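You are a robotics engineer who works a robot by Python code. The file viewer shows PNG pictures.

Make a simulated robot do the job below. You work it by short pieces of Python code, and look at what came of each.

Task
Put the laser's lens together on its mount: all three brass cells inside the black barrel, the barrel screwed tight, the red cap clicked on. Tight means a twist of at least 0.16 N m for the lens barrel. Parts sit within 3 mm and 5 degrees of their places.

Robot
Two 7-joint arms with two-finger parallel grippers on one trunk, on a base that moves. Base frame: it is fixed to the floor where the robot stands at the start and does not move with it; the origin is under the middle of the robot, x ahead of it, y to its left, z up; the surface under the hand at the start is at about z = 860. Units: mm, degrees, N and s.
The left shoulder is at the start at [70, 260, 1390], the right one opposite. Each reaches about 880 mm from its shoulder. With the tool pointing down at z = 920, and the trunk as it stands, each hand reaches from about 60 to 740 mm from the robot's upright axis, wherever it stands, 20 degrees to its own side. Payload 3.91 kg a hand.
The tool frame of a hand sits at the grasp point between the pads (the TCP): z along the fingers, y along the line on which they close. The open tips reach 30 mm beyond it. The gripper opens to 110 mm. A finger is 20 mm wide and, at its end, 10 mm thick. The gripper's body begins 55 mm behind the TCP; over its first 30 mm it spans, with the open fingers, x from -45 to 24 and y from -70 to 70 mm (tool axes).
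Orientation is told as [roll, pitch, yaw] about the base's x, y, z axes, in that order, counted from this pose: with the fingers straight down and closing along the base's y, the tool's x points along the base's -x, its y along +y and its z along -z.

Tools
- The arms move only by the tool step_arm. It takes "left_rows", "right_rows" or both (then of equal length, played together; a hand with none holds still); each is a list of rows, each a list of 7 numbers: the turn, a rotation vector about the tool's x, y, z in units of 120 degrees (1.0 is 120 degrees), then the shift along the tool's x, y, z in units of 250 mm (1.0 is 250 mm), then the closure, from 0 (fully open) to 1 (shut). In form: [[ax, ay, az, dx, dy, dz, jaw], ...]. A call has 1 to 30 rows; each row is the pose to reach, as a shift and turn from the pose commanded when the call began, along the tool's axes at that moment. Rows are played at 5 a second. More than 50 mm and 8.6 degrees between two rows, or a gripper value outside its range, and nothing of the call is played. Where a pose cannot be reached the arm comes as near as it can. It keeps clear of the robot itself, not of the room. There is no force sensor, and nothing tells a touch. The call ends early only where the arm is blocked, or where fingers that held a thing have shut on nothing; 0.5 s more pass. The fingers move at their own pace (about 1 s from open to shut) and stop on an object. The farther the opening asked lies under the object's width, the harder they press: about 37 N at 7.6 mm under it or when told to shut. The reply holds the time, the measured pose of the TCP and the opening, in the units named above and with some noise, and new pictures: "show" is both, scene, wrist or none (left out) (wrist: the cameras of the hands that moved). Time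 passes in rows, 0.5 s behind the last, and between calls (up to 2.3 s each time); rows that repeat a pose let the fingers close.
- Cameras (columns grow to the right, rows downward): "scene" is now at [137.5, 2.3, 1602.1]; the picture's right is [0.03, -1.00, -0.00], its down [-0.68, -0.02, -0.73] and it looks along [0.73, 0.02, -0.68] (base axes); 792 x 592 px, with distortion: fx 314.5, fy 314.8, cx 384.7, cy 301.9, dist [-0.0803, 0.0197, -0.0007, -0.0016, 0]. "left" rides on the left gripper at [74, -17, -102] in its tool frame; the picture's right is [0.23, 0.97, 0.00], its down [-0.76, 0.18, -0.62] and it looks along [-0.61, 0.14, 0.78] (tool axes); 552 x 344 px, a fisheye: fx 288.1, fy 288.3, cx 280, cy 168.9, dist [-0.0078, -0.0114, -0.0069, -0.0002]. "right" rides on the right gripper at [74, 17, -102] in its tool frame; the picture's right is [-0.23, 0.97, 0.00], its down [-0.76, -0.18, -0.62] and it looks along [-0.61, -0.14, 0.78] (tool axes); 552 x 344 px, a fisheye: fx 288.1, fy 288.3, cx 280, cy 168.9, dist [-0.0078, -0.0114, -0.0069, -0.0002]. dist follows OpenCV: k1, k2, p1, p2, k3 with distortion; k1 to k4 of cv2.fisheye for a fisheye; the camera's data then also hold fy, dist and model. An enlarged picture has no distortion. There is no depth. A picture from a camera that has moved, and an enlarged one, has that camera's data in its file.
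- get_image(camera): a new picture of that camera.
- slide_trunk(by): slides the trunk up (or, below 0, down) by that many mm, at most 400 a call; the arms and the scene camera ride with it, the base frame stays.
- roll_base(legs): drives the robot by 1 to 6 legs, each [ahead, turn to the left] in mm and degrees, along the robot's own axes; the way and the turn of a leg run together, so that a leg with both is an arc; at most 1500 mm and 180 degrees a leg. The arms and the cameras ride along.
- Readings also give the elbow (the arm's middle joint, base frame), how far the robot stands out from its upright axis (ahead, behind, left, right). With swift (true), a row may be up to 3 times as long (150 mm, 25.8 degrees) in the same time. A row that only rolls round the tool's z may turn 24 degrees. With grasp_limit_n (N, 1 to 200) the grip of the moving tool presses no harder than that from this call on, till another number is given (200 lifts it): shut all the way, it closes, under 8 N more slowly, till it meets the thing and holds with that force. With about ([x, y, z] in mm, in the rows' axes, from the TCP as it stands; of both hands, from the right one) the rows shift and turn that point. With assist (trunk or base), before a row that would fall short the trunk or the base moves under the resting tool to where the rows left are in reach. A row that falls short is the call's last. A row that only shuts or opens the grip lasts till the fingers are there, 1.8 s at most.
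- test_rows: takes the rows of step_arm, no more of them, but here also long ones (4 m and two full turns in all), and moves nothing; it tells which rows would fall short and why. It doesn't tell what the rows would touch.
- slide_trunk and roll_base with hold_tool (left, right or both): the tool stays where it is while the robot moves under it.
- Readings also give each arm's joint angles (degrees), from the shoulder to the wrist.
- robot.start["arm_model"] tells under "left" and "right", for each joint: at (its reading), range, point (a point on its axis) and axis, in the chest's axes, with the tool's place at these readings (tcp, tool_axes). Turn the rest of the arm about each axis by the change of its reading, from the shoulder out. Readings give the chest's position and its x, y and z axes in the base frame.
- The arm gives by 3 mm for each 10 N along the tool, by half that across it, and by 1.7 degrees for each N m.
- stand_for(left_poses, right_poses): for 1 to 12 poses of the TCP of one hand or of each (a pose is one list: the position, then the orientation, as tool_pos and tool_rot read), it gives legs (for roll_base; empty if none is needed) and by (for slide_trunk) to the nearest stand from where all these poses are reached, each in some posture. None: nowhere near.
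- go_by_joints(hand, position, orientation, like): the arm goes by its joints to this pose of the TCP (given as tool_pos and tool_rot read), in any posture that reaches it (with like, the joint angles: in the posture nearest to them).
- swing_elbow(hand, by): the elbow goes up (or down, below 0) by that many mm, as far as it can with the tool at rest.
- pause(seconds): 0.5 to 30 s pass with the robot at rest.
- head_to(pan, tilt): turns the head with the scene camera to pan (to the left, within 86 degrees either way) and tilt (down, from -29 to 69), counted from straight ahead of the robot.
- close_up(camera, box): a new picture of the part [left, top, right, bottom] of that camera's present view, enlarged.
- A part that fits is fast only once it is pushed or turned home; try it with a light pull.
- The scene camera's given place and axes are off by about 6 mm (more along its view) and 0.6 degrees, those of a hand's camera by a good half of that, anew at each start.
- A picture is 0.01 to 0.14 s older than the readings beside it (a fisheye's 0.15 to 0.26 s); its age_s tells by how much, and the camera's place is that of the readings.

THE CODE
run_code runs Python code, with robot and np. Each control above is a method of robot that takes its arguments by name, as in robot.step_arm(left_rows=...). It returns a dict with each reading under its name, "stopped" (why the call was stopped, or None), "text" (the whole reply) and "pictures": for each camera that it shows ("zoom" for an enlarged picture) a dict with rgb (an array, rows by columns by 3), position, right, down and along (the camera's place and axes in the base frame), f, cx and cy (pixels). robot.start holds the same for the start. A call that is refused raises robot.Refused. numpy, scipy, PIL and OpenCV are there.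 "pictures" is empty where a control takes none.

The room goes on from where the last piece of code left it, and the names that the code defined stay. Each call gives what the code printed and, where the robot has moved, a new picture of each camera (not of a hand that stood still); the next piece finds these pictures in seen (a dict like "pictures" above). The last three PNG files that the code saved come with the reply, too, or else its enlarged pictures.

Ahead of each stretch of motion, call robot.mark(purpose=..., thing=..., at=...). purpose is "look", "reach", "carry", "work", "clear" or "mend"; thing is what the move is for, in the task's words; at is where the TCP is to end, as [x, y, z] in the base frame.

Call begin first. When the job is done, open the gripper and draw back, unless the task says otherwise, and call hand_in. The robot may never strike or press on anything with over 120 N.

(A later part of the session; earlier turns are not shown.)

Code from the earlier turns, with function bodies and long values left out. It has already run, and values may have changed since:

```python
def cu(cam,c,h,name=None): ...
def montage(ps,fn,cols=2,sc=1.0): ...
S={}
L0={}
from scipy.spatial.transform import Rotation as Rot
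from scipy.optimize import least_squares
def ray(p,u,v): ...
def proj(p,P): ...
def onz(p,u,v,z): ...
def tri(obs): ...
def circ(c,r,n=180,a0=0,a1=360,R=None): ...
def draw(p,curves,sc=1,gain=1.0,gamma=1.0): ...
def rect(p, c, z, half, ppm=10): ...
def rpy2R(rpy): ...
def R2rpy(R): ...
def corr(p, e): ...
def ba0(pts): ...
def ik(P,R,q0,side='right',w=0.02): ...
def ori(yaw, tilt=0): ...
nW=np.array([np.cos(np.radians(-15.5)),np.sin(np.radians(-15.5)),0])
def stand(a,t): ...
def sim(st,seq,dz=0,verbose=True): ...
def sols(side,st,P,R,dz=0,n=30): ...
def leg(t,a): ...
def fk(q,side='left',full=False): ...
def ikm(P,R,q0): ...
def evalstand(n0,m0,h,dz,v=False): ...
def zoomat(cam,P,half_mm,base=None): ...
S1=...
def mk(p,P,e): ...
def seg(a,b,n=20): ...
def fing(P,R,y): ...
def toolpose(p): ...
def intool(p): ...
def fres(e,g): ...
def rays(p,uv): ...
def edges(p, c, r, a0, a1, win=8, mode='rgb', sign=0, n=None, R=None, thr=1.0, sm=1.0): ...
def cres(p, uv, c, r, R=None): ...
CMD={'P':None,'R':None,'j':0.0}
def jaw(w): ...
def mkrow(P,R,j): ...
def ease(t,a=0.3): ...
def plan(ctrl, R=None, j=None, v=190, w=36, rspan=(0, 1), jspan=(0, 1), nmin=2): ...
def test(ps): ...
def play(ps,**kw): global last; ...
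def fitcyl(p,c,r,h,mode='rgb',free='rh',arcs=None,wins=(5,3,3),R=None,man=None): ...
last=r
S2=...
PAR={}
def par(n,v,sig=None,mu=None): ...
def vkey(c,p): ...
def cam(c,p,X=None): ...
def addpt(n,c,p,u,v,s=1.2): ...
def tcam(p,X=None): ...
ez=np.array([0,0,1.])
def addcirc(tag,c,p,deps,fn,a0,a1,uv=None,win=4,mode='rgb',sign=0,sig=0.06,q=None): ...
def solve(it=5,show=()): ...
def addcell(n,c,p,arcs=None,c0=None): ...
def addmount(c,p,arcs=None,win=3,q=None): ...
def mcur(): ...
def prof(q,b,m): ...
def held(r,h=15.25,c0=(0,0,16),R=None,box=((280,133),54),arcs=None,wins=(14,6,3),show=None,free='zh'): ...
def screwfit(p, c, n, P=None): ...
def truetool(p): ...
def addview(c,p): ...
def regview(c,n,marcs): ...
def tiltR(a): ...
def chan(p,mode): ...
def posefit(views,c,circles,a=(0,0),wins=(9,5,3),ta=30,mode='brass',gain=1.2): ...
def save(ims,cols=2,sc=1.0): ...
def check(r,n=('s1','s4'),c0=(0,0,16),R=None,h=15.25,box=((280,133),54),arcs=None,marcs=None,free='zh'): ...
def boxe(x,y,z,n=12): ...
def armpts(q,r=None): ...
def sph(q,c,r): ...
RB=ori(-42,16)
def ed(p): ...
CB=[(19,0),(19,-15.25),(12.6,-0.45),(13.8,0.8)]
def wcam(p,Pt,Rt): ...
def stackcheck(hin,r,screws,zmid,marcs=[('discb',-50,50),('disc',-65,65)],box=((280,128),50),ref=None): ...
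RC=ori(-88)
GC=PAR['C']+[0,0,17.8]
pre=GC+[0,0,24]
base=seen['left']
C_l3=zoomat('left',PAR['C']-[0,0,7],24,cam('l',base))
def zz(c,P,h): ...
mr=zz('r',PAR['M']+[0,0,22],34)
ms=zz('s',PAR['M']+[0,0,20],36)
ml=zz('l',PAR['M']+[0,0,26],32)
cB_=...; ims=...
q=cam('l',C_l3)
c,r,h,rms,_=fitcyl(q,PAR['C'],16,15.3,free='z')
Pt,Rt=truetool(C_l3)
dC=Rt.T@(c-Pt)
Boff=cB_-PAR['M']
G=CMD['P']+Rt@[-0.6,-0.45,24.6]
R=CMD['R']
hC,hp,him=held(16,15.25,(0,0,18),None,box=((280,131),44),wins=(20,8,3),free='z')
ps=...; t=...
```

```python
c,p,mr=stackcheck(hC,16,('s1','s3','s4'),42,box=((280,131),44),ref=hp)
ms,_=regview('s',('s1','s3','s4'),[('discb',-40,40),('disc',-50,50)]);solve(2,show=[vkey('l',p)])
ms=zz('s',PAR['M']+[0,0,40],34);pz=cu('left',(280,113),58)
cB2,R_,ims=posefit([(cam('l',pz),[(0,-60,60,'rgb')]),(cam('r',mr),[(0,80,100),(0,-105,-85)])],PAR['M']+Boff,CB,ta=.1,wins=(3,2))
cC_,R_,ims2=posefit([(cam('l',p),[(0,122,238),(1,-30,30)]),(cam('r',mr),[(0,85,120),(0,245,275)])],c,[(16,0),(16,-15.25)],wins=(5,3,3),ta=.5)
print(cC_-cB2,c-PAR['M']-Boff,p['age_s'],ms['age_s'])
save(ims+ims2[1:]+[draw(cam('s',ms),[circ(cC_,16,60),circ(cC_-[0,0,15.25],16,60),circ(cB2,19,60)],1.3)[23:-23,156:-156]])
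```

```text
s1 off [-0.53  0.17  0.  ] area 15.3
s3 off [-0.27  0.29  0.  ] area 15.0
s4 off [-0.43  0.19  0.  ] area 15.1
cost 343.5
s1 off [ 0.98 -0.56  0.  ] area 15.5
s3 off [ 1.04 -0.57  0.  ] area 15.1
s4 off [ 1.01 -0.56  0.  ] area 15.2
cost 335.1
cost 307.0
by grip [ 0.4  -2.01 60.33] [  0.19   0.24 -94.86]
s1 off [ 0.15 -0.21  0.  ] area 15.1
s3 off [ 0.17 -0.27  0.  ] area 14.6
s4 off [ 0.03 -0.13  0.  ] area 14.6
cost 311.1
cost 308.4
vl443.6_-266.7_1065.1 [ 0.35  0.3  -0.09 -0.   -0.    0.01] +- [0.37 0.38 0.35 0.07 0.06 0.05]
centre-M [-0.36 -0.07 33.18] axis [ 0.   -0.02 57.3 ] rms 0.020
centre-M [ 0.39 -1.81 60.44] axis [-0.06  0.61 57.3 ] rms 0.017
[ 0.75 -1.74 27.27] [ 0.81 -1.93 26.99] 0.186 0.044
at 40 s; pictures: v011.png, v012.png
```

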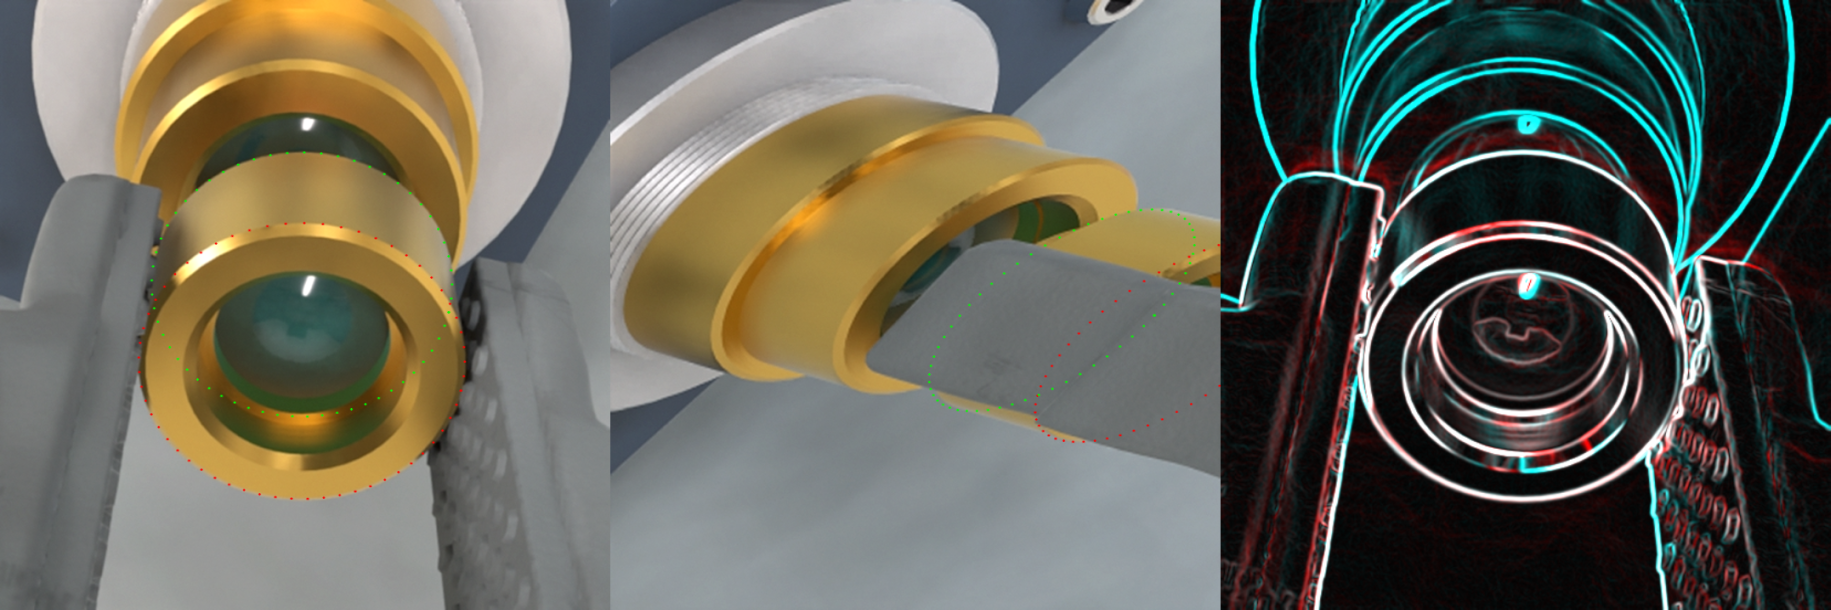

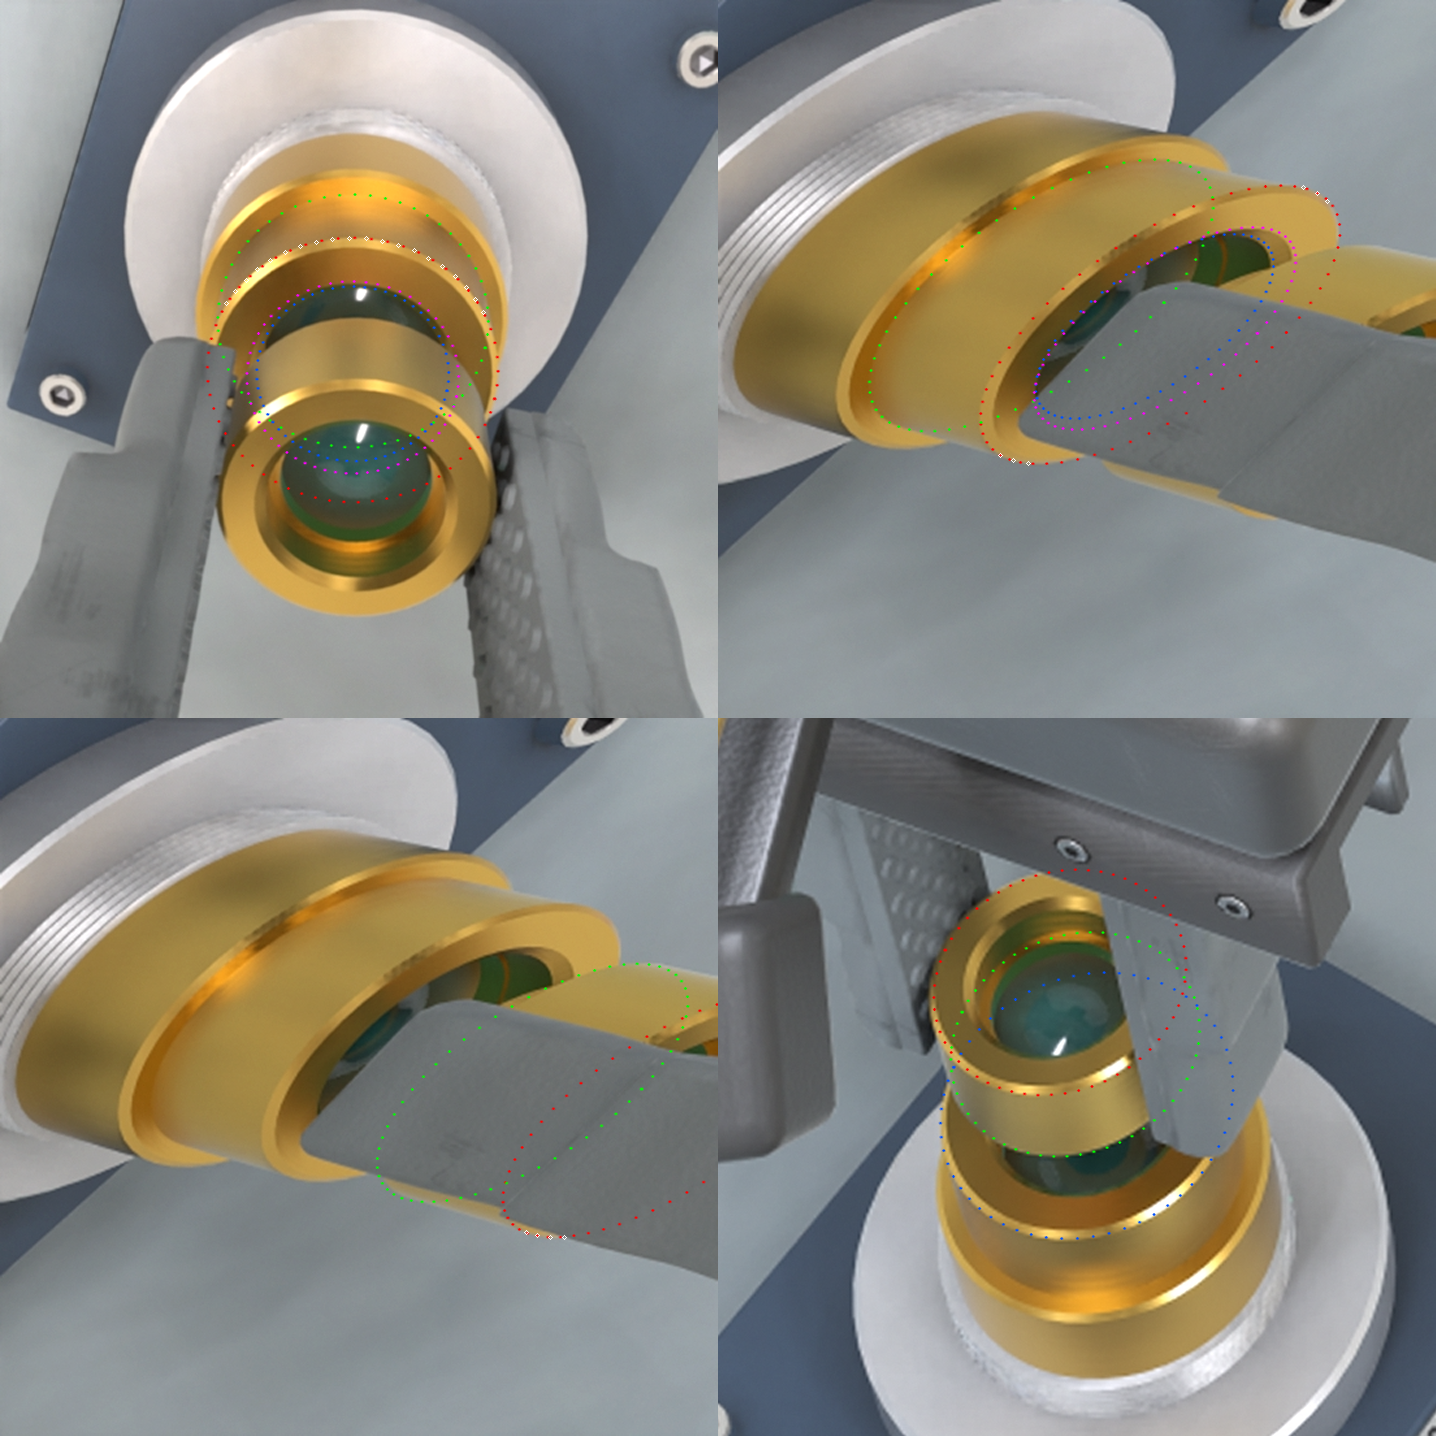

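```python
G=CMD['P']+[-0.75,1.7,0];R=CMD['R']
play([(G-[0,0,d],R,1.0) for d in (2.5,5.5)])
c,p,mr=stackcheck(hC,16,('s1','s3','s4'),42,box=((280,131),44),ref=hp)
d=c-PAR['M']-Boff;print(d)
if np.hypot(*d[:2])<1.3:
    G=CMD['P']-[d[0]*.8,d[1]*.8,0];D=d[2]-16+2.2
    play([(G-[0,0,D*f],R,1.0) for f in (.2,.5,.8,1)])
    c,p,mr=stackcheck(hC,16,('s1','s3','s4'),42,box=((280,131),44),ref=hp);print(c-PAR['M']-Boff)
```

```text
rows 2 stopped None cmd [ 453.93 -337.96  958.63] [  0.   0. -95.] 
 meas [453.9, -339.3, 959.0] [0.2, 0.1, -94.8] w 31.3 q [82.6, 17.3, -113.3, 86.8, -64.4, -5.7, 140.7] elbow [620.8, -209.1, 1330.3] chest [176.0, 128.2, 1389.7] t 40.7
s1 off [0.61 1.21 0.  ] area 15.4
s3 off [0.45 1.   0.  ] area 15.0
s4 off [0.45 1.29 0.  ] area 15.4
cost 429.2
s1 off [-0.07 -0.1   0.  ] area 15.3
s3 off [-0.07 -0.1   0.  ] area 15.1
s4 off [ 0.01 -0.14  0.  ] area 15.1
cost 316.4
cost 313.0
by grip [ 0.01  0.83 55.69] [  0.09   0.13 -94.87]
[ 0.41  0.91 22.35]
rows 4 stopped None cmd [ 453.61 -338.69  950.08] [  0.   0. -95.] 
 meas [453.2, -339.3, 952.4] [0.1, 0.0, -94.8] w 31.3 q [81.8, 17.0, -113.4, 85.7, -63.8, -6.0, 139.9] elbow [615.8, -210.7, 1324.2] chest [175.4, 128.3, 1389.0] t 41.9
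s1 off [1.72 0.02 0.  ] area 15.4
s3 off [ 1.65 -0.01  0.  ] area 15.0
s4 off [1.62 0.09 0.  ] area 15.3
cost 438.7
s1 off [0.05 1.02 0.  ] area 15.2
s3 off [-0.07  1.13  0.  ] area 15.1
s4 off [0.06 1.09 0.  ] area 15.3
cost 377.8
cost 319.1
by grip [-0.75  0.54 49.22] [  0.03   0.15 -94.9 ]
[-0.35  0.62 15.88]
at 42 s; pictures: scene, left, v013.png, v014.png
```

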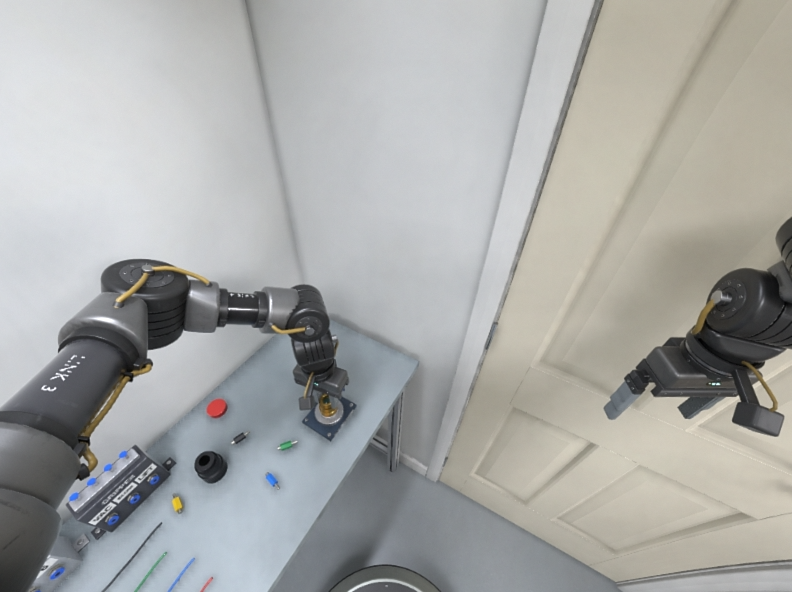

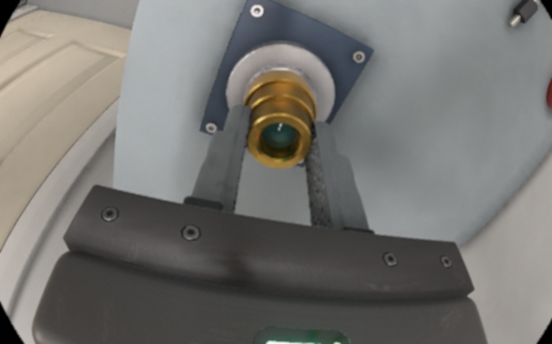

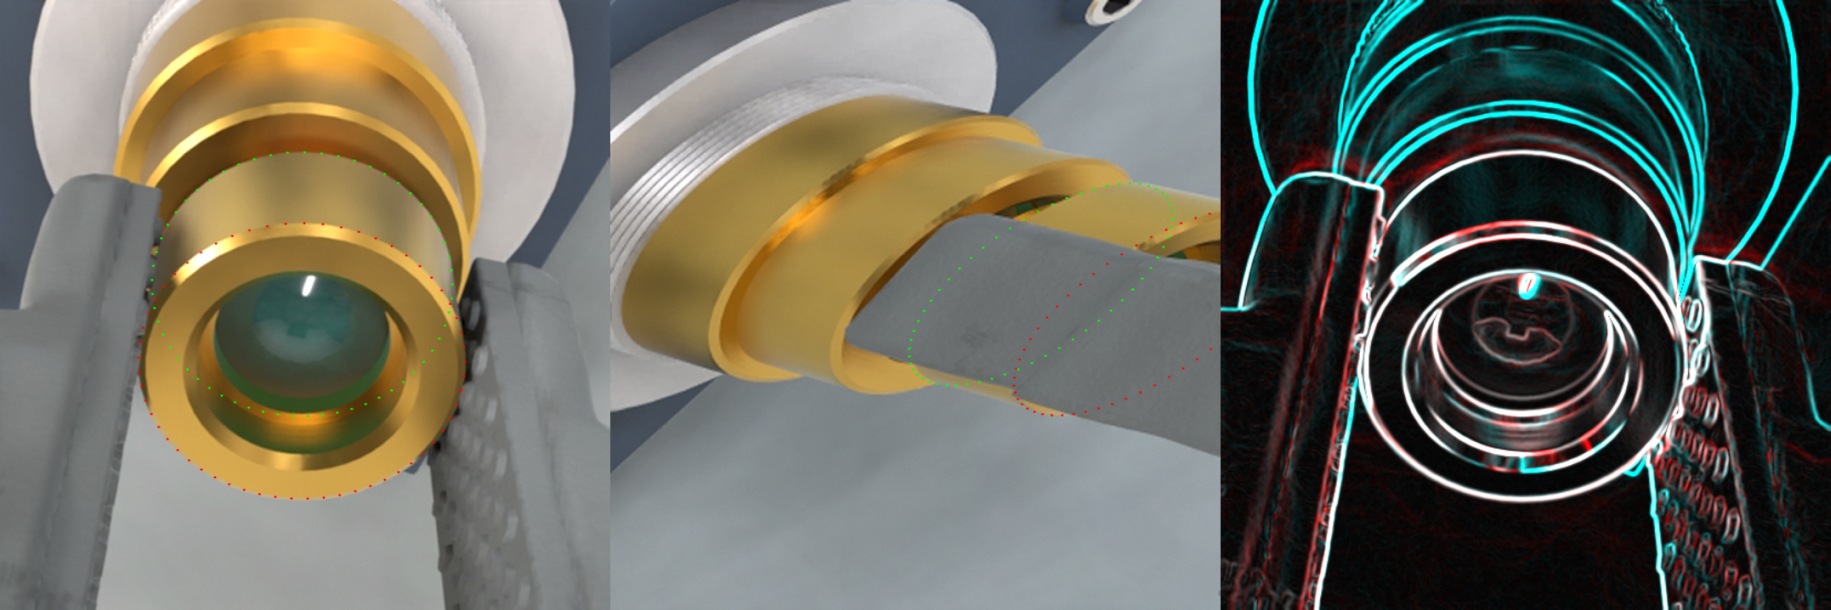

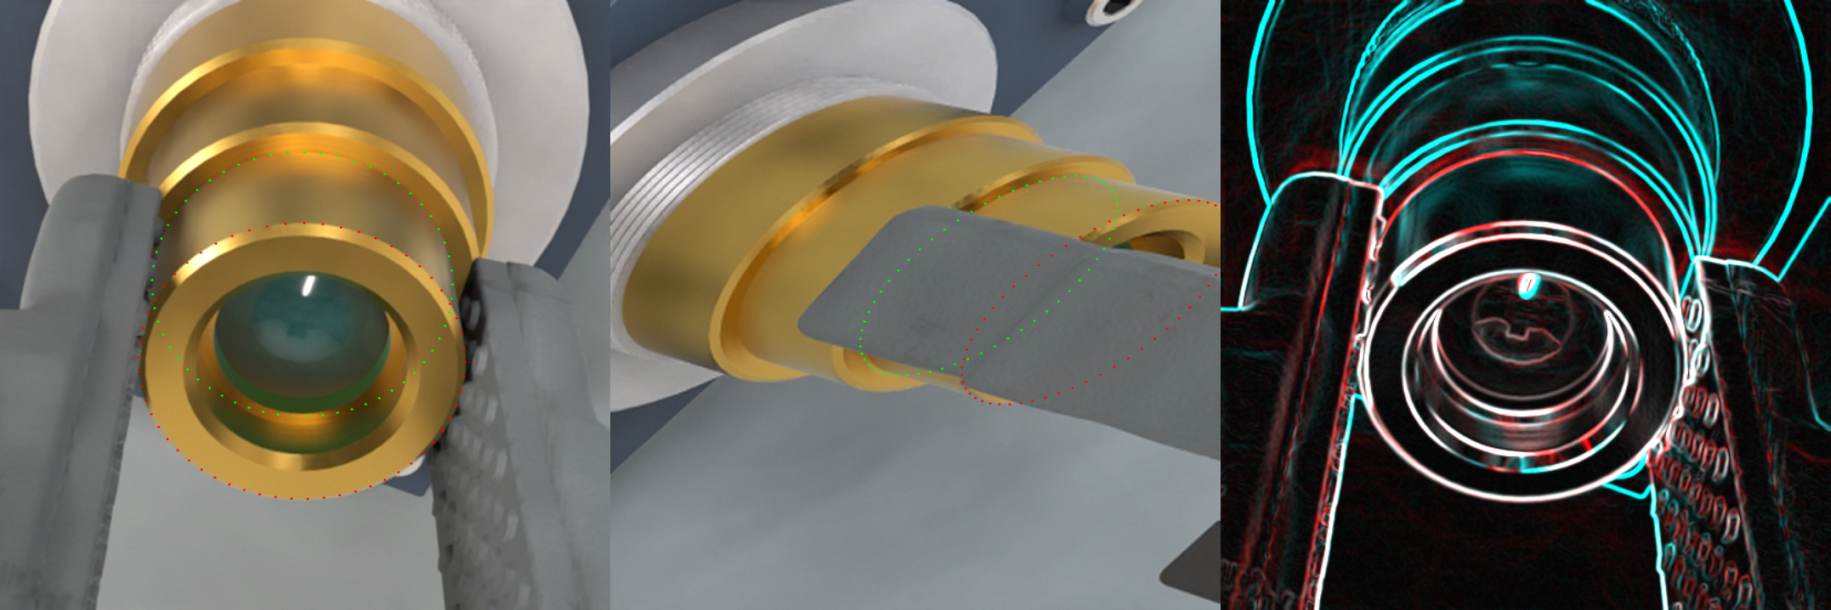

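```python
bt=tri([(cam('s',S['barrel']),412,197),(cam('l',L0['barrel']),262,343),(cam('s',S1['barrel']),931-592+100,847-588),(cam('s',S2['barrel']),283.5/.75,645/.75-588)]);print(bt);BAR=bt[0]
def predict(ps,q=None,v=True):
    A_=np.array(last['chest axes']).T;ch=np.array(last['chest position']);q=np.array(last['left_joint angles']) if q is None else q;mx=0
    for P,R,_ in ps:
        q,e=ik(A_.T@(P-ch),A_.T@R,q,'left');J=armpts(q);mx=max(mx,J[3]@nW)
    if v: print('q',q.round(0),'err %.1f'%e,'elbow',J[3].round(0),'n %.0f max %.0f'%(J[3]@nW,mx))
    return q
GBar=np.r_[BAR[:2],859.4+38]
q=predict(plan([CMD['P']+[0,0,60],GBar+[0,0,130],GBar],ori(-70)))
A_=np.array(last['chest axes']).T;ch=np.array(last['chest position'])
for z in (0,100):
  for j3 in (-100,-110,-120,-130,-140,-146):
    def res(x):
        p,r=fk(x,'left');return np.r_[p-A_.T@(GBar+[0,0,z]-ch),np.degrees(Rot.from_matrix(r@(A_.T@ori(-70)).T).as_rotvec())*3,x[2]-j3]
    s=least_squares(res,q);J=armpts(s.x);print(z,s.x.round(0),J[3].round(0),round(J[3]@nW))
print('check on B path');predict(plan([CMD['P']+[0,0,60],np.array([718.3,-357.5,928.7])],RB))
ev=robot.close_up(camera='scene',box=[60,220,240,370])['pictures']['zoom'];qq=cam('s',ev);J=armpts(last['left_joint angles'])
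save([draw(qq,[sph(qq,J[3],85),sph(qq,J[3],70),sph(qq,J[3],55)])],1)
```

```text
(array([ 654.62, -133.22,  918.83]), [0.2, 0.08, 0.12, 0.31])
q [  73.   57. -119.  108.  -50.  -21.  141.] err 0.0 elbow [ 792.   -7. 1309.] n 765 max 769
0 [  61.   60. -100.  107.  -59.  -24.  138.] [ 793.   19. 1279.] 759
0 [  67.   59. -110.  108.  -55.  -22.  140.] [ 793.    6. 1295.] 763
0 [  74.   57. -120.  108.  -50.  -21.  142.] [ 792.   -9. 1311.] 765
0 [  80.   55. -130.  108.  -44.  -20.  144.] [ 788.  -27. 1327.] 766
0 [  85.   51. -140.  109.  -38.  -18.  146.] [ 781.  -47. 1344.] 765
0 [  88.   49. -146.  109.  -34.  -17.  147.] [ 774.  -61. 1354.] 762
100 [  75.   64. -100.  121.  -73.  -17.  150.] [ 808.   27. 1336.] 771
100 [  82.   64. -110.  121.  -68.  -16.  151.] [ 808.   19. 1353.] 773
100 [  89.   62. -120.  121.  -63.  -16.  151.] [ 806.    9. 1371.] 774
100 [  96.   60. -130.  122.  -58.  -15.  152.] [ 803.   -3. 1390.] 774
100 [ 101.   57. -140.  122.  -51.  -14.  153.] [ 796.  -17. 1410.] 772
100 [ 105.   55. -146.  122.  -47.  -14.  154.] [ 791.  -28. 1423.] 770
check on B path
q [  77.   38. -112.   71.  -53.  -15.  158.] err 0.0 elbow [ 725. -119. 1309.] n 730 max 730
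at 42 s; pictures: v015.png
```

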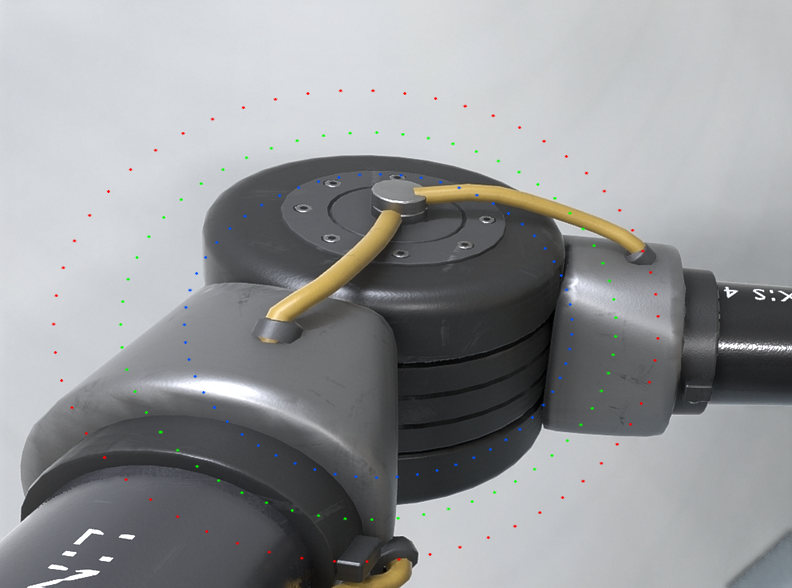

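```python
import copy
keep=last;tmp={k:v for k,v in last.items() if k!='pictures'};tmp['chest position']=list(np.array(last['chest position'])-70*np.array(last['chest axes'][0]));last=tmp
q=predict(plan([CMD['P']+[0,0,60],GBar+[0,0,130],GBar],ori(-60)))
predict([(np.r_[PAR['M'][:2],990],ori(-70),0)],q);predict([(np.r_[PAR['M'][:2],916],ori(-70),0)],q);predict([(np.array([737,-263,892]),ori(-10,10),0)],q)
last=keep
robot.mark(purpose='clear',thing='small brass cell',at=[454,-339,990])
G=CMD['P']+[0,0,2];R=CMD['R']
play([(G,R,1.0),(G,R,jaw(60))]+[(G+[0,0,d],R,jaw(w)) for d,w in ((6,66),(19,73),(32,80),(38,80))])
mr,_=regview('r',('s1','s3','s4'),[('discb',-40,40),('disc',-50,50)]);ms,_=regview('s',('s1','s3','s4'),[('discb',-40,40),('disc',-50,50)]);ml,_=regview('l',('s1','s3'),[('discb',-50,50),('disc',-65,65)]);solve(2)
mr=zz('r',PAR['M']+[0,0,28],40);ms=zz('s',PAR['M']+[0,0,28],38);ml=zz('l',PAR['M']+[0,0,35],30)
cC_,R_,ims=posefit([(cam('r',mr),[(0,95,265)]),(cam('s',ms),[(0,115,245)]),(cam('l',ml),[(0,-60,60,'rgb')])],PAR['M']+[-.6,.4,49.2],[(16,0),(16,-15.25)],wins=(6,4,3),ta=1)
save(ims,3,.85)
```

```text
q [  75.   51. -117.   95.  -52.  -13.  148.] err 0.0 elbow [ 757.   21. 1308.] n 723 max 728
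q [  85.   13. -112.   69.  -67.    3.  154.] err 0.0 elbow [ 573. -156. 1346.] n 594 max 594
q [  78.    9. -115.   58.  -61.    3.  149.] err 0.0 elbow [ 549. -155. 1295.] n 570 max 570
q [ 67.  36. -95.  53. -63. -14. 172.] err 0.0 elbow [ 693.  -46. 1260.] n 680 max 680
rows 6 stopped None cmd [ 453.61 -338.69  990.08] [  0.   0. -95.] 
 meas [453.5, -339.1, 990.8] [0.1, 0.1, -94.8] w 79.7 q [85.4, 18.4, -111.0, 90.2, -67.7, -4.5, 142.8] elbow [622.2, -209.4, 1349.0] chest [174.6, 125.7, 1389.0] t 43.8
s1 off [-0.23  2.2   0.  ] area 15.3
s3 off [-0.23  2.2   0.  ] area 15.1
s4 off [-0.2  2.1  0. ] area 15.3
cost 439.4
s1 off [ 0.1  -0.31  0.  ] area 15.2
s3 off [ 0.14 -0.34  0.  ] area 14.7
s4 off [ 0.   -0.21  0.  ] area 14.7
cost 331.3
s1 off [-0.03  0.29  0.  ] area 15.4
s3 off [-0.39  0.09  0.  ] area 15.1
cost 336.9
cost 329.1
centre-M [-0.87  0.73 49.08] axis [ 0.01 -0.82 57.29] rms 0.013
at 44 s; pictures: scene, left, v016.png
```

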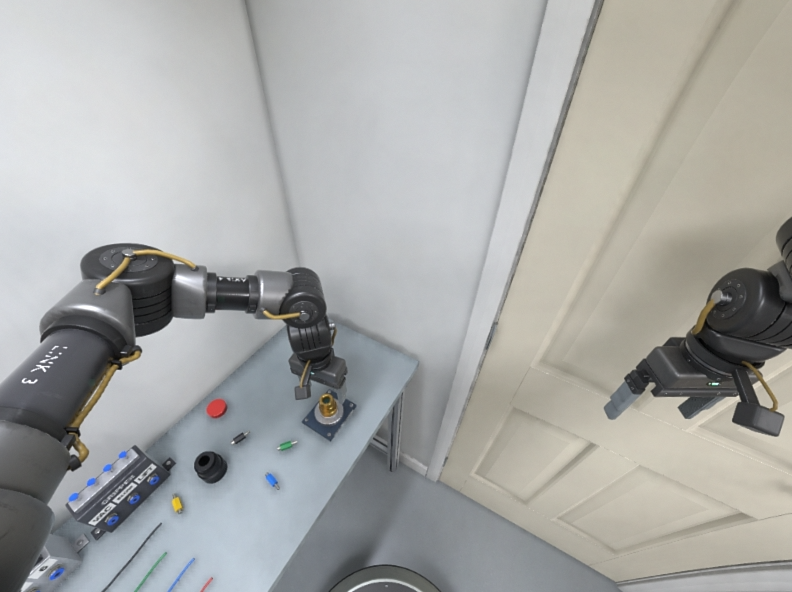

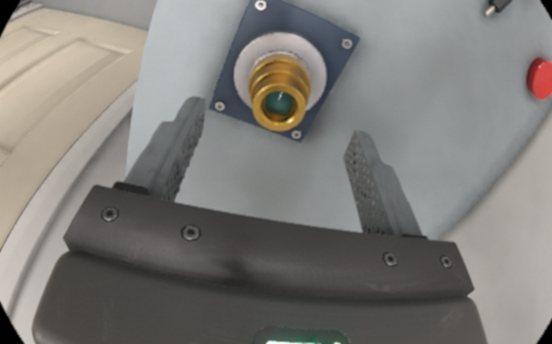

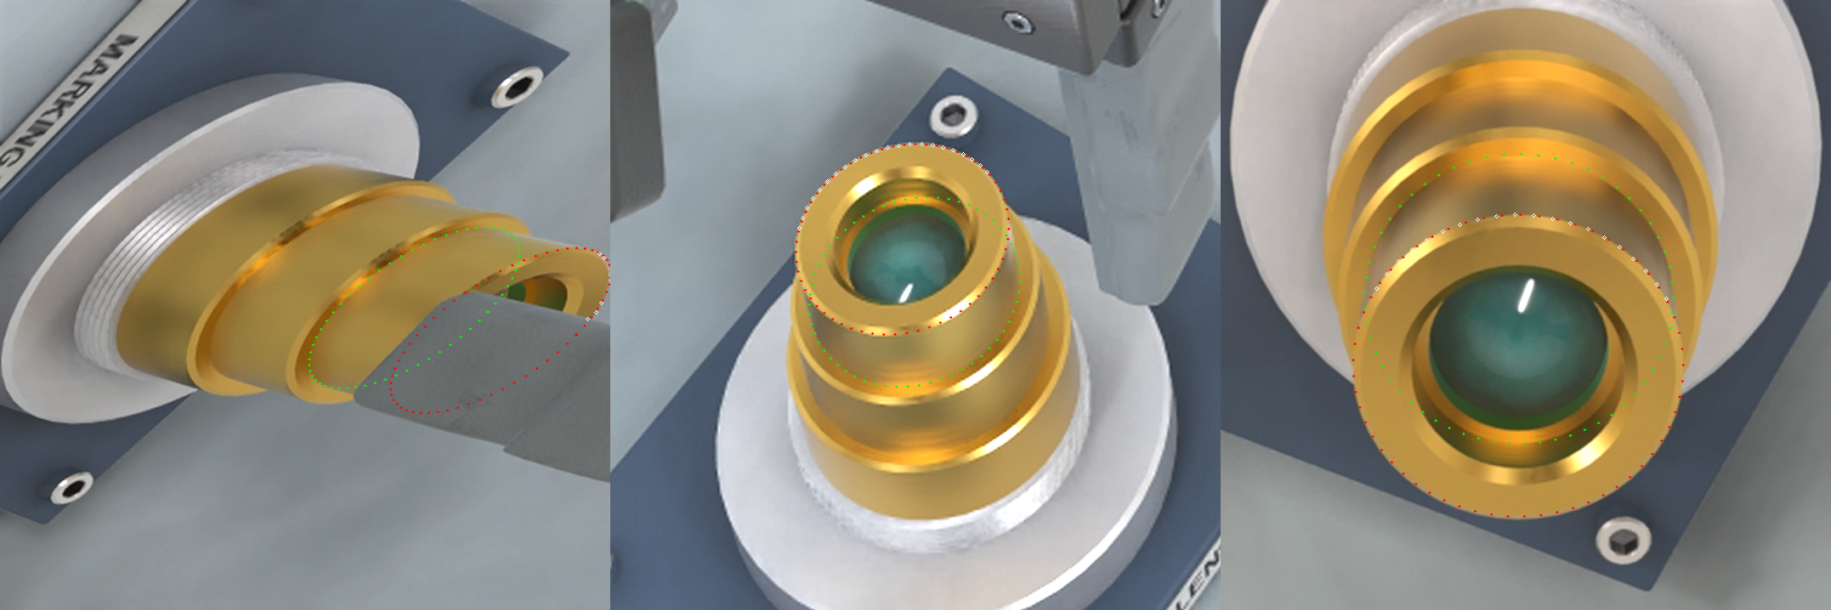

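```python
robot.mark(purpose='reach',thing='black barrel',at=[float(a) for a in GBar])
l0=last;p0_=toolpose(seen['left'])
r=robot.roll_base(legs=[[-55,0]]);last=r;print(r['robot x, y, heading'],r['left_tool_pos'],r['left_tool_rot'],r['chest position'],r['stopped'])
CMD['P']=CMD['P']+np.r_[(np.array(r['left_tool_pos'])-l0['left_tool_pos'])[:2],0];CMD['R']=ori(-95+r['left_tool_rot'][2]-l0['left_tool_rot'][2])
pre=GBar+[0,0,62]
ps=plan([pre+[-10,-8,45],pre],ori(-55),v=170,rspan=(0,.9));predict(ps);t=test(ps);print(t)
if 'short' not in t and r['robot x, y, heading'][1]>165: play(ps);print(np.array(last['left_elbow'])@nW)
```

```text
[162.7, 177.2, -76.2] [438.7, -287.1, 991.0] [0.1, -0.1, -95.0] [162.2, 180.8, 1389.2] None
q [  81.   57. -113.  107.  -61.  -13.  159.] err 0.0 elbow [ 778.   29. 1340.] n 742 max 742
every row is in reach
rows 11 stopped None cmd [ 654.62 -133.22  959.4 ] [  0.   0. -55.] 
 meas [653.8, -133.6, 960.5] [0.0, 0.2, -54.9] w 79.7 q [80.1, 56.8, -112.1, 106.6, -62.1, -13.3, 158.5] elbow [779.2, 28.6, 1337.9] chest [162.7, 178.8, 1389.5] t 48.0
743.217831584321
at 48 s; pictures: scene, right, left
```

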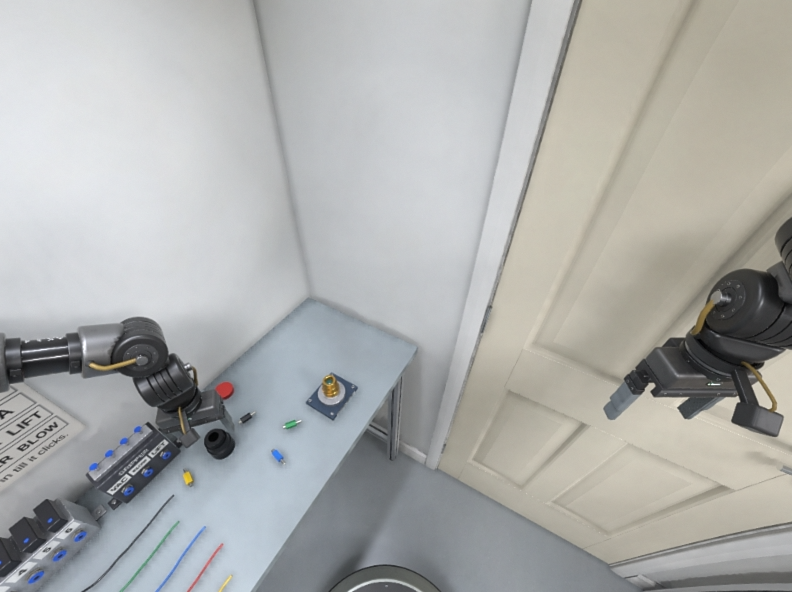

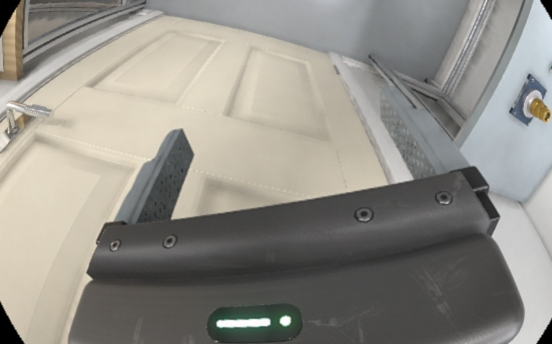

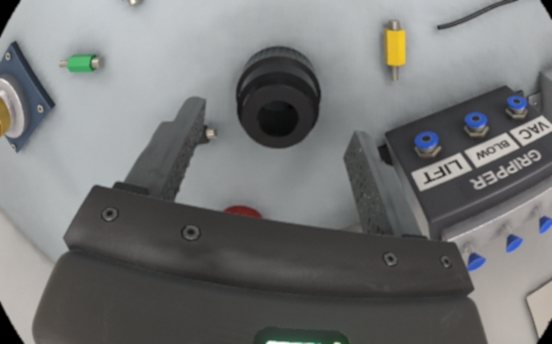

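```python
par('bar',BAR);par('bs',[11.9,20.55,-1.0,24.85,-11.4,28.4,-31.7,28.2,-59.5],[1,1,1,1,2,1,2,1,2])
BC={'hole':lambda X:(X['bar'],X['bs'][0]),'neck':lambda X:(X['bar']+ez*X['bs'][2],X['bs'][1]),'sh':lambda X:(X['bar']+ez*X['bs'][4],X['bs'][3]),'gt':lambda X:(X['bar']+ez*X['bs'][6],X['bs'][5]),'gb':lambda X:(X['bar']+ez*X['bs'][8],X['bs'][7])}
b_l=cu('left',(278,97),56);b_s=zz('s',BAR-[0,0,28],50)
def addbar(c,p,win):
    for k,a0,a1 in [('hole',-100,100),('neck',140,220),('sh',-110,110),('gt',-95,95),('gb',-55,55)]:
        addcirc('bar'+k,c,p,['bar','bs'],BC[k],a0,a1,win=win,mode='log')
for w in (9,4,3):
    for c,p in [('l',b_l),('s',b_s),('s',S['barrel']),('s',S1['barrel']),('s',S2['barrel']),('l',L0['barrel'])]: addbar(c,p,w if p is b_l else min(w,4))
    solve(2)
solve(1,show=['bar','bs',vkey('l',b_l)])
Pt,Rt=truetool(b_l);dB=Rt.T@(PAR['bar']-[0,0,40]-Pt);print(Pt,R2rpy(Rt),dB)
save([draw(cam(c,p),[circ(*BC[k](PAR),50) for k in BC],1.5,1.5,.7) for c,p in [('l',b_l),('s',b_s)]])
```

```text
cost 424.5
cost 375.7
cost 367.1
cost 367.1
bar [ 654.85 -133.52  918.75] +- [0.39 0.38 0.67]
bs [ 11.87  20.86  -1.04  25.   -10.95  28.48 -32.07  28.6  -59.03] +- [0.04 0.25 0.4  0.04 0.13 0.05 0.15 0.11 0.25]
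vl598.9_-84.2_1063.8 [ 0.91 -1.04 -0.37 -0.01 -0.01 -0.02] +- [0.37 0.36 0.4  0.06 0.06 0.07]
[ 654.99 -132.9   960.93] [  0.05   0.42 -55.09] [-1.02 -0.54 82.17]
at 48 s; pictures: none, as the robot has not moved
```

```python
G=CMD['P']+Rt@[-1.0,-0.54,62.6]
play(plan([G],j=jaw(70),v=90,jspan=(.5,1)))
bs=PAR['bs'];BCL=[(bs[0],0),(bs[1],bs[2]),(bs[3],bs[4]),(bs[5],bs[6]),(bs[7],bs[8])]
BARC=[(0,-100,100),(2,-100,100),(3,-55,55),(4,-45,45)]
def heldbar(c0=(0,0,-21),arcs=BARC,wins=(14,6,3)):
    p=cu('left',(280,160),92);Rd=ori(0);q=wcam(p,PAR['M'],Rd)
    c,R_,ims=posefit([(q,arcs)],PAR['M']+Rd@np.array(c0,float),BCL,wins=wins,mode='log',gain=2.2)
    ct=Rd.T@(c-PAR['M']);ax=Rd.T@R_[:,2];print('top in tool',ct,'bottom in tool',ct-59*ax);return ct,ax,p,ims[0]
ct,ax,hp,im=heldbar();save([im],1)
```

```text
rows 5 stopped None cmd [ 654.53 -133.94  896.79] [  0.   0. -55.] 
 meas [653.0, -134.5, 897.7] [0.0, 0.0, -54.6] w 71.4 q [73.3, 53.0, -114.8, 98.5, -53.2, -15.1, 154.0] elbow [766.1, 16.9, 1305.9] chest [163.4, 180.5, 1388.7] t 49.5
centre-M [ 0.78  0.91 21.17] axis [-0.07  0.01 57.3 ] rms 0.011
top in tool [ -0.78   0.91 -21.17] bottom in tool [-0.85  0.9  37.83]
at 50 s; pictures: scene, left, v018.png
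```

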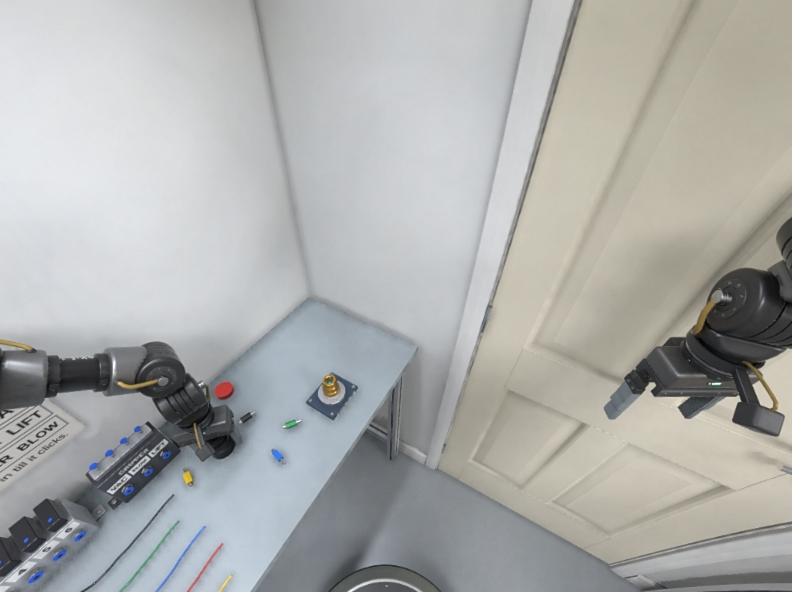

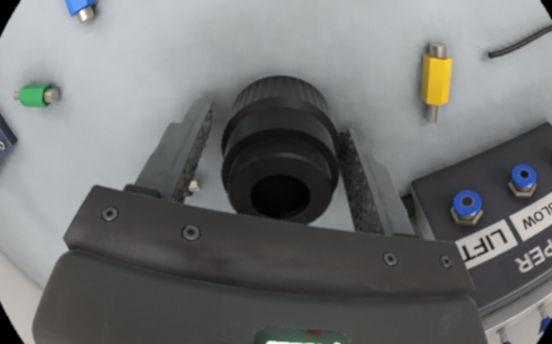

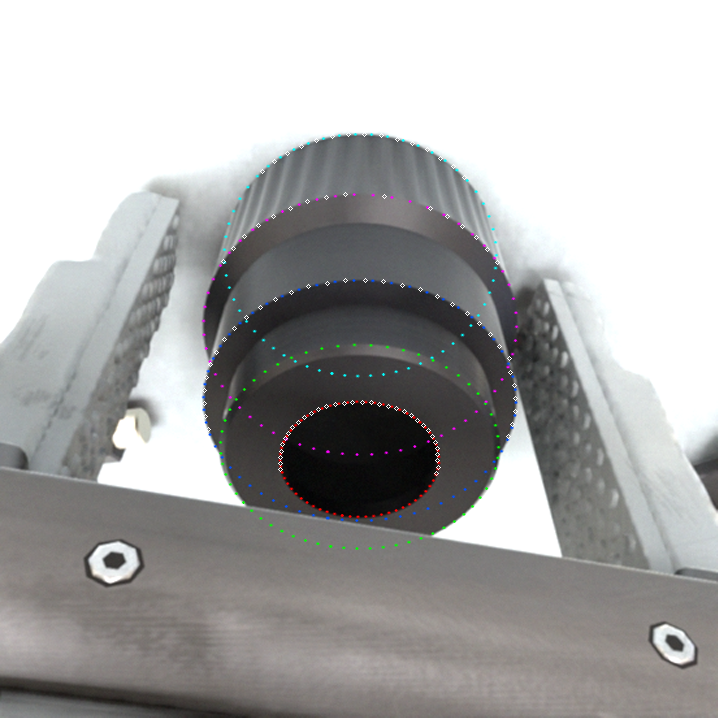

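```python
G=CMD['P']+CMD['R']@[-0.8,0.9,0];R=CMD['R']
play([(G,R,jaw(64)),(G,R,1.0)],grasp_limit_n=12)
ct,ax,hp,im=heldbar();save([im],1)
if 53<last['left_grip_width']<59:
    Rg=ori(-61);bot=ct-59*ax;T=PAR['M']+[-.3,.3,50+10]-Rg@bot
    ps=plan([G+[0,0,115],T+[15,15,40],T],Rg,v=170);predict(ps);t=test(ps);print(t,T)
    for p in ps: print(p[0]-T)
    if 'short' not in t:
        robot.mark(purpose='carry',thing='black barrel',at=[455,-339,922]);play(ps)
```

```text
rows 2 stopped None cmd [ 655.72 -134.08  896.79] [  0.   0. -55.] 
 meas [654.3, -133.8, 896.0] [0.0, 0.0, -54.6] w 56.0 q [73.2, 53.0, -114.7, 98.2, -53.2, -14.9, 153.7] elbow [766.1, 16.9, 1305.9] chest [163.0, 180.3, 1388.7] t 51.0
centre-M [-0.29  0.03 21.72] axis [-0.11 -0.1  57.3 ] rms 0.014
top in tool [  0.29   0.03 -21.72] bottom in tool [ 0.18  0.13 37.28]
q [  84.   15. -110.   74.  -68.    0.  165.] err 0.0 elbow [ 588. -167. 1338.] n 611 max 738
every row is in reach [ 454.97 -338.88  983.81]
[200.66 204.69 -82.39]
[199.08 203.09 -68.71]
[192.36 196.21 -47.78]
[177.34 180.87 -25.26]
[158.04 161.16  -8.39]
[137.01 139.68   3.63]
[115.13 117.33  12.04]
[92.79 94.53 17.52]
[70.2  71.48 20.36]
[47.53 48.36 20.44]
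[25.79 26.19 17.13]
[10.19 10.32 10.96]
[1.96 1.97 3.68]
[0. 0. 0.]
rows 14 stopped None cmd [ 454.97 -338.88  983.81] [  0.   0. -61.] 
 meas [456.7, -339.8, 985.1] [0.4, 0.1, -60.5] w 56.0 q [82.8, 14.9, -107.7, 72.8, -69.7, -1.0, 164.3] elbow [591.5, -164.6, 1332.8] chest [163.5, 179.3, 1389.6] t 54.3
at 54 s; pictures: scene, left, v019.png
```

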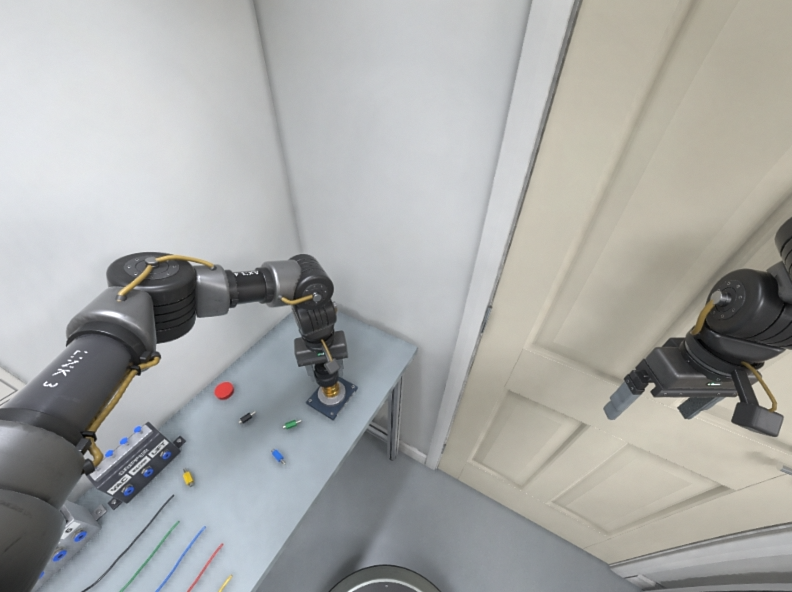

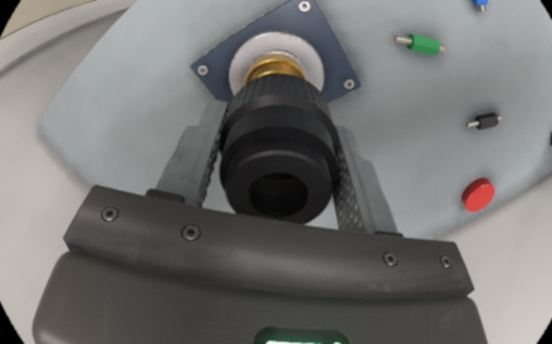

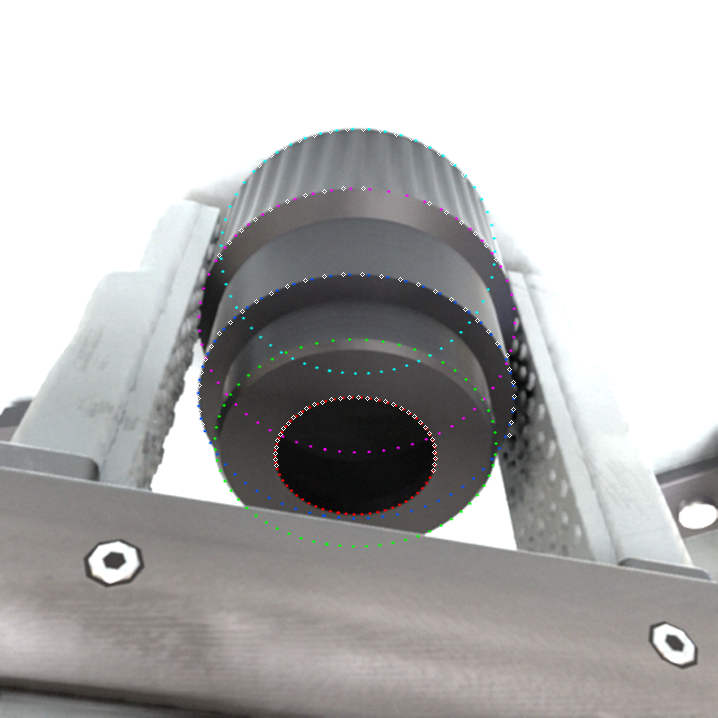

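```python
def barcheck(screws=('s1','s3','s4'),marcs=[('discb',-50,50),('disc',-60,60)],pics=True,arcs=[(0,-100,100),(2,-80,80),(3,-55,55),(4,-45,45)]):
    m,_=regview('l',screws,marcs);solve(2)
    ct,ax,p,im=heldbar(barc[0],arcs,wins=(8,4,3));barc[:]=[ct,ax];Pt,Rt=truetool(p)
    top=Pt+Rt@ct-PAR['M'];bot=Pt+Rt@(ct-59*ax)-PAR['M'];print('TCP',Pt,R2rpy(Rt),'\nTOP',top,'BOTTOM',bot)
    if pics:
        mr=zz('r',PAR['M']+[0,0,max(bot[2]-5,8)],42);ms=zz('s',PAR['M']+[0,0,bot[2]],42)
        save([draw(p,[],1.2,1.6,.75),draw(mr,[],1.2,1.2,.75),draw(ms,[],1.2,1.1,.75)[20:-20,140:-140]],3,.9)
    return top,bot,p
barc=[ct,ax]
top,bot,_=barcheck(pics=False)
if np.hypot(*bot[:2])<5:
    d=(top+2*bot)/3
    G=CMD['P']+[-d[0]*.85-.2,-d[1]*.85+.2,23-bot[2]]
    play(plan([G+[0,0,28],G],v=55))
    top,bot,_=barcheck()
```

```text
s1 off [ 0.18 -0.16  0.  ] area 15.6
s3 off [-0.45 -0.24  0.  ] area 15.2
s4 off [-0.23  0.18  0.  ] area 15.5
cost 387.8
cost 373.0
centre-M [-0.27 -0.04 21.64] axis [-0.12 -0.05 57.3 ] rms 0.042
top in tool [  0.27  -0.04 -21.64] bottom in tool [ 0.14  0.01 37.36]
TCP [ 457.45 -339.11  983.99] [  0.37   0.25 -60.63] 
TOP [  1.95  -0.08 119.06] BOTTOM [ 2.26  0.25 60.07]
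rows 5 stopped None cmd [ 452.94 -338.8   946.75] [  0.   0. -61.] 
 meas [453.1, -339.3, 946.7] [0.3, 0.1, -60.5] w 56.0 q [79.7, 13.0, -110.2, 68.4, -65.8, -1.4, 162.4] elbow [577.0, -167.1, 1309.9] chest [163.4, 179.3, 1389.1] t 56.0
s1 off [-0.33  1.92  0.  ] area 15.4
s3 off [0.34 2.23 0.  ] area 15.0
s4 off [-0.06  1.78  0.  ] area 15.3
cost 573.6
cost 380.5
centre-M [-0.32 -0.06 21.77] axis [-0.17 -0.08 57.3 ] rms 0.038
top in tool [  0.32  -0.06 -21.77] bottom in tool [ 0.15  0.02 37.23]
TCP [ 454.37 -339.53  947.2 ] [  0.32   0.16 -60.59] 
TOP [-1.19 -0.55 82.38] BOTTOM [-0.83 -0.36 23.39]
at 56 s; pictures: scene, left, v020.png
```

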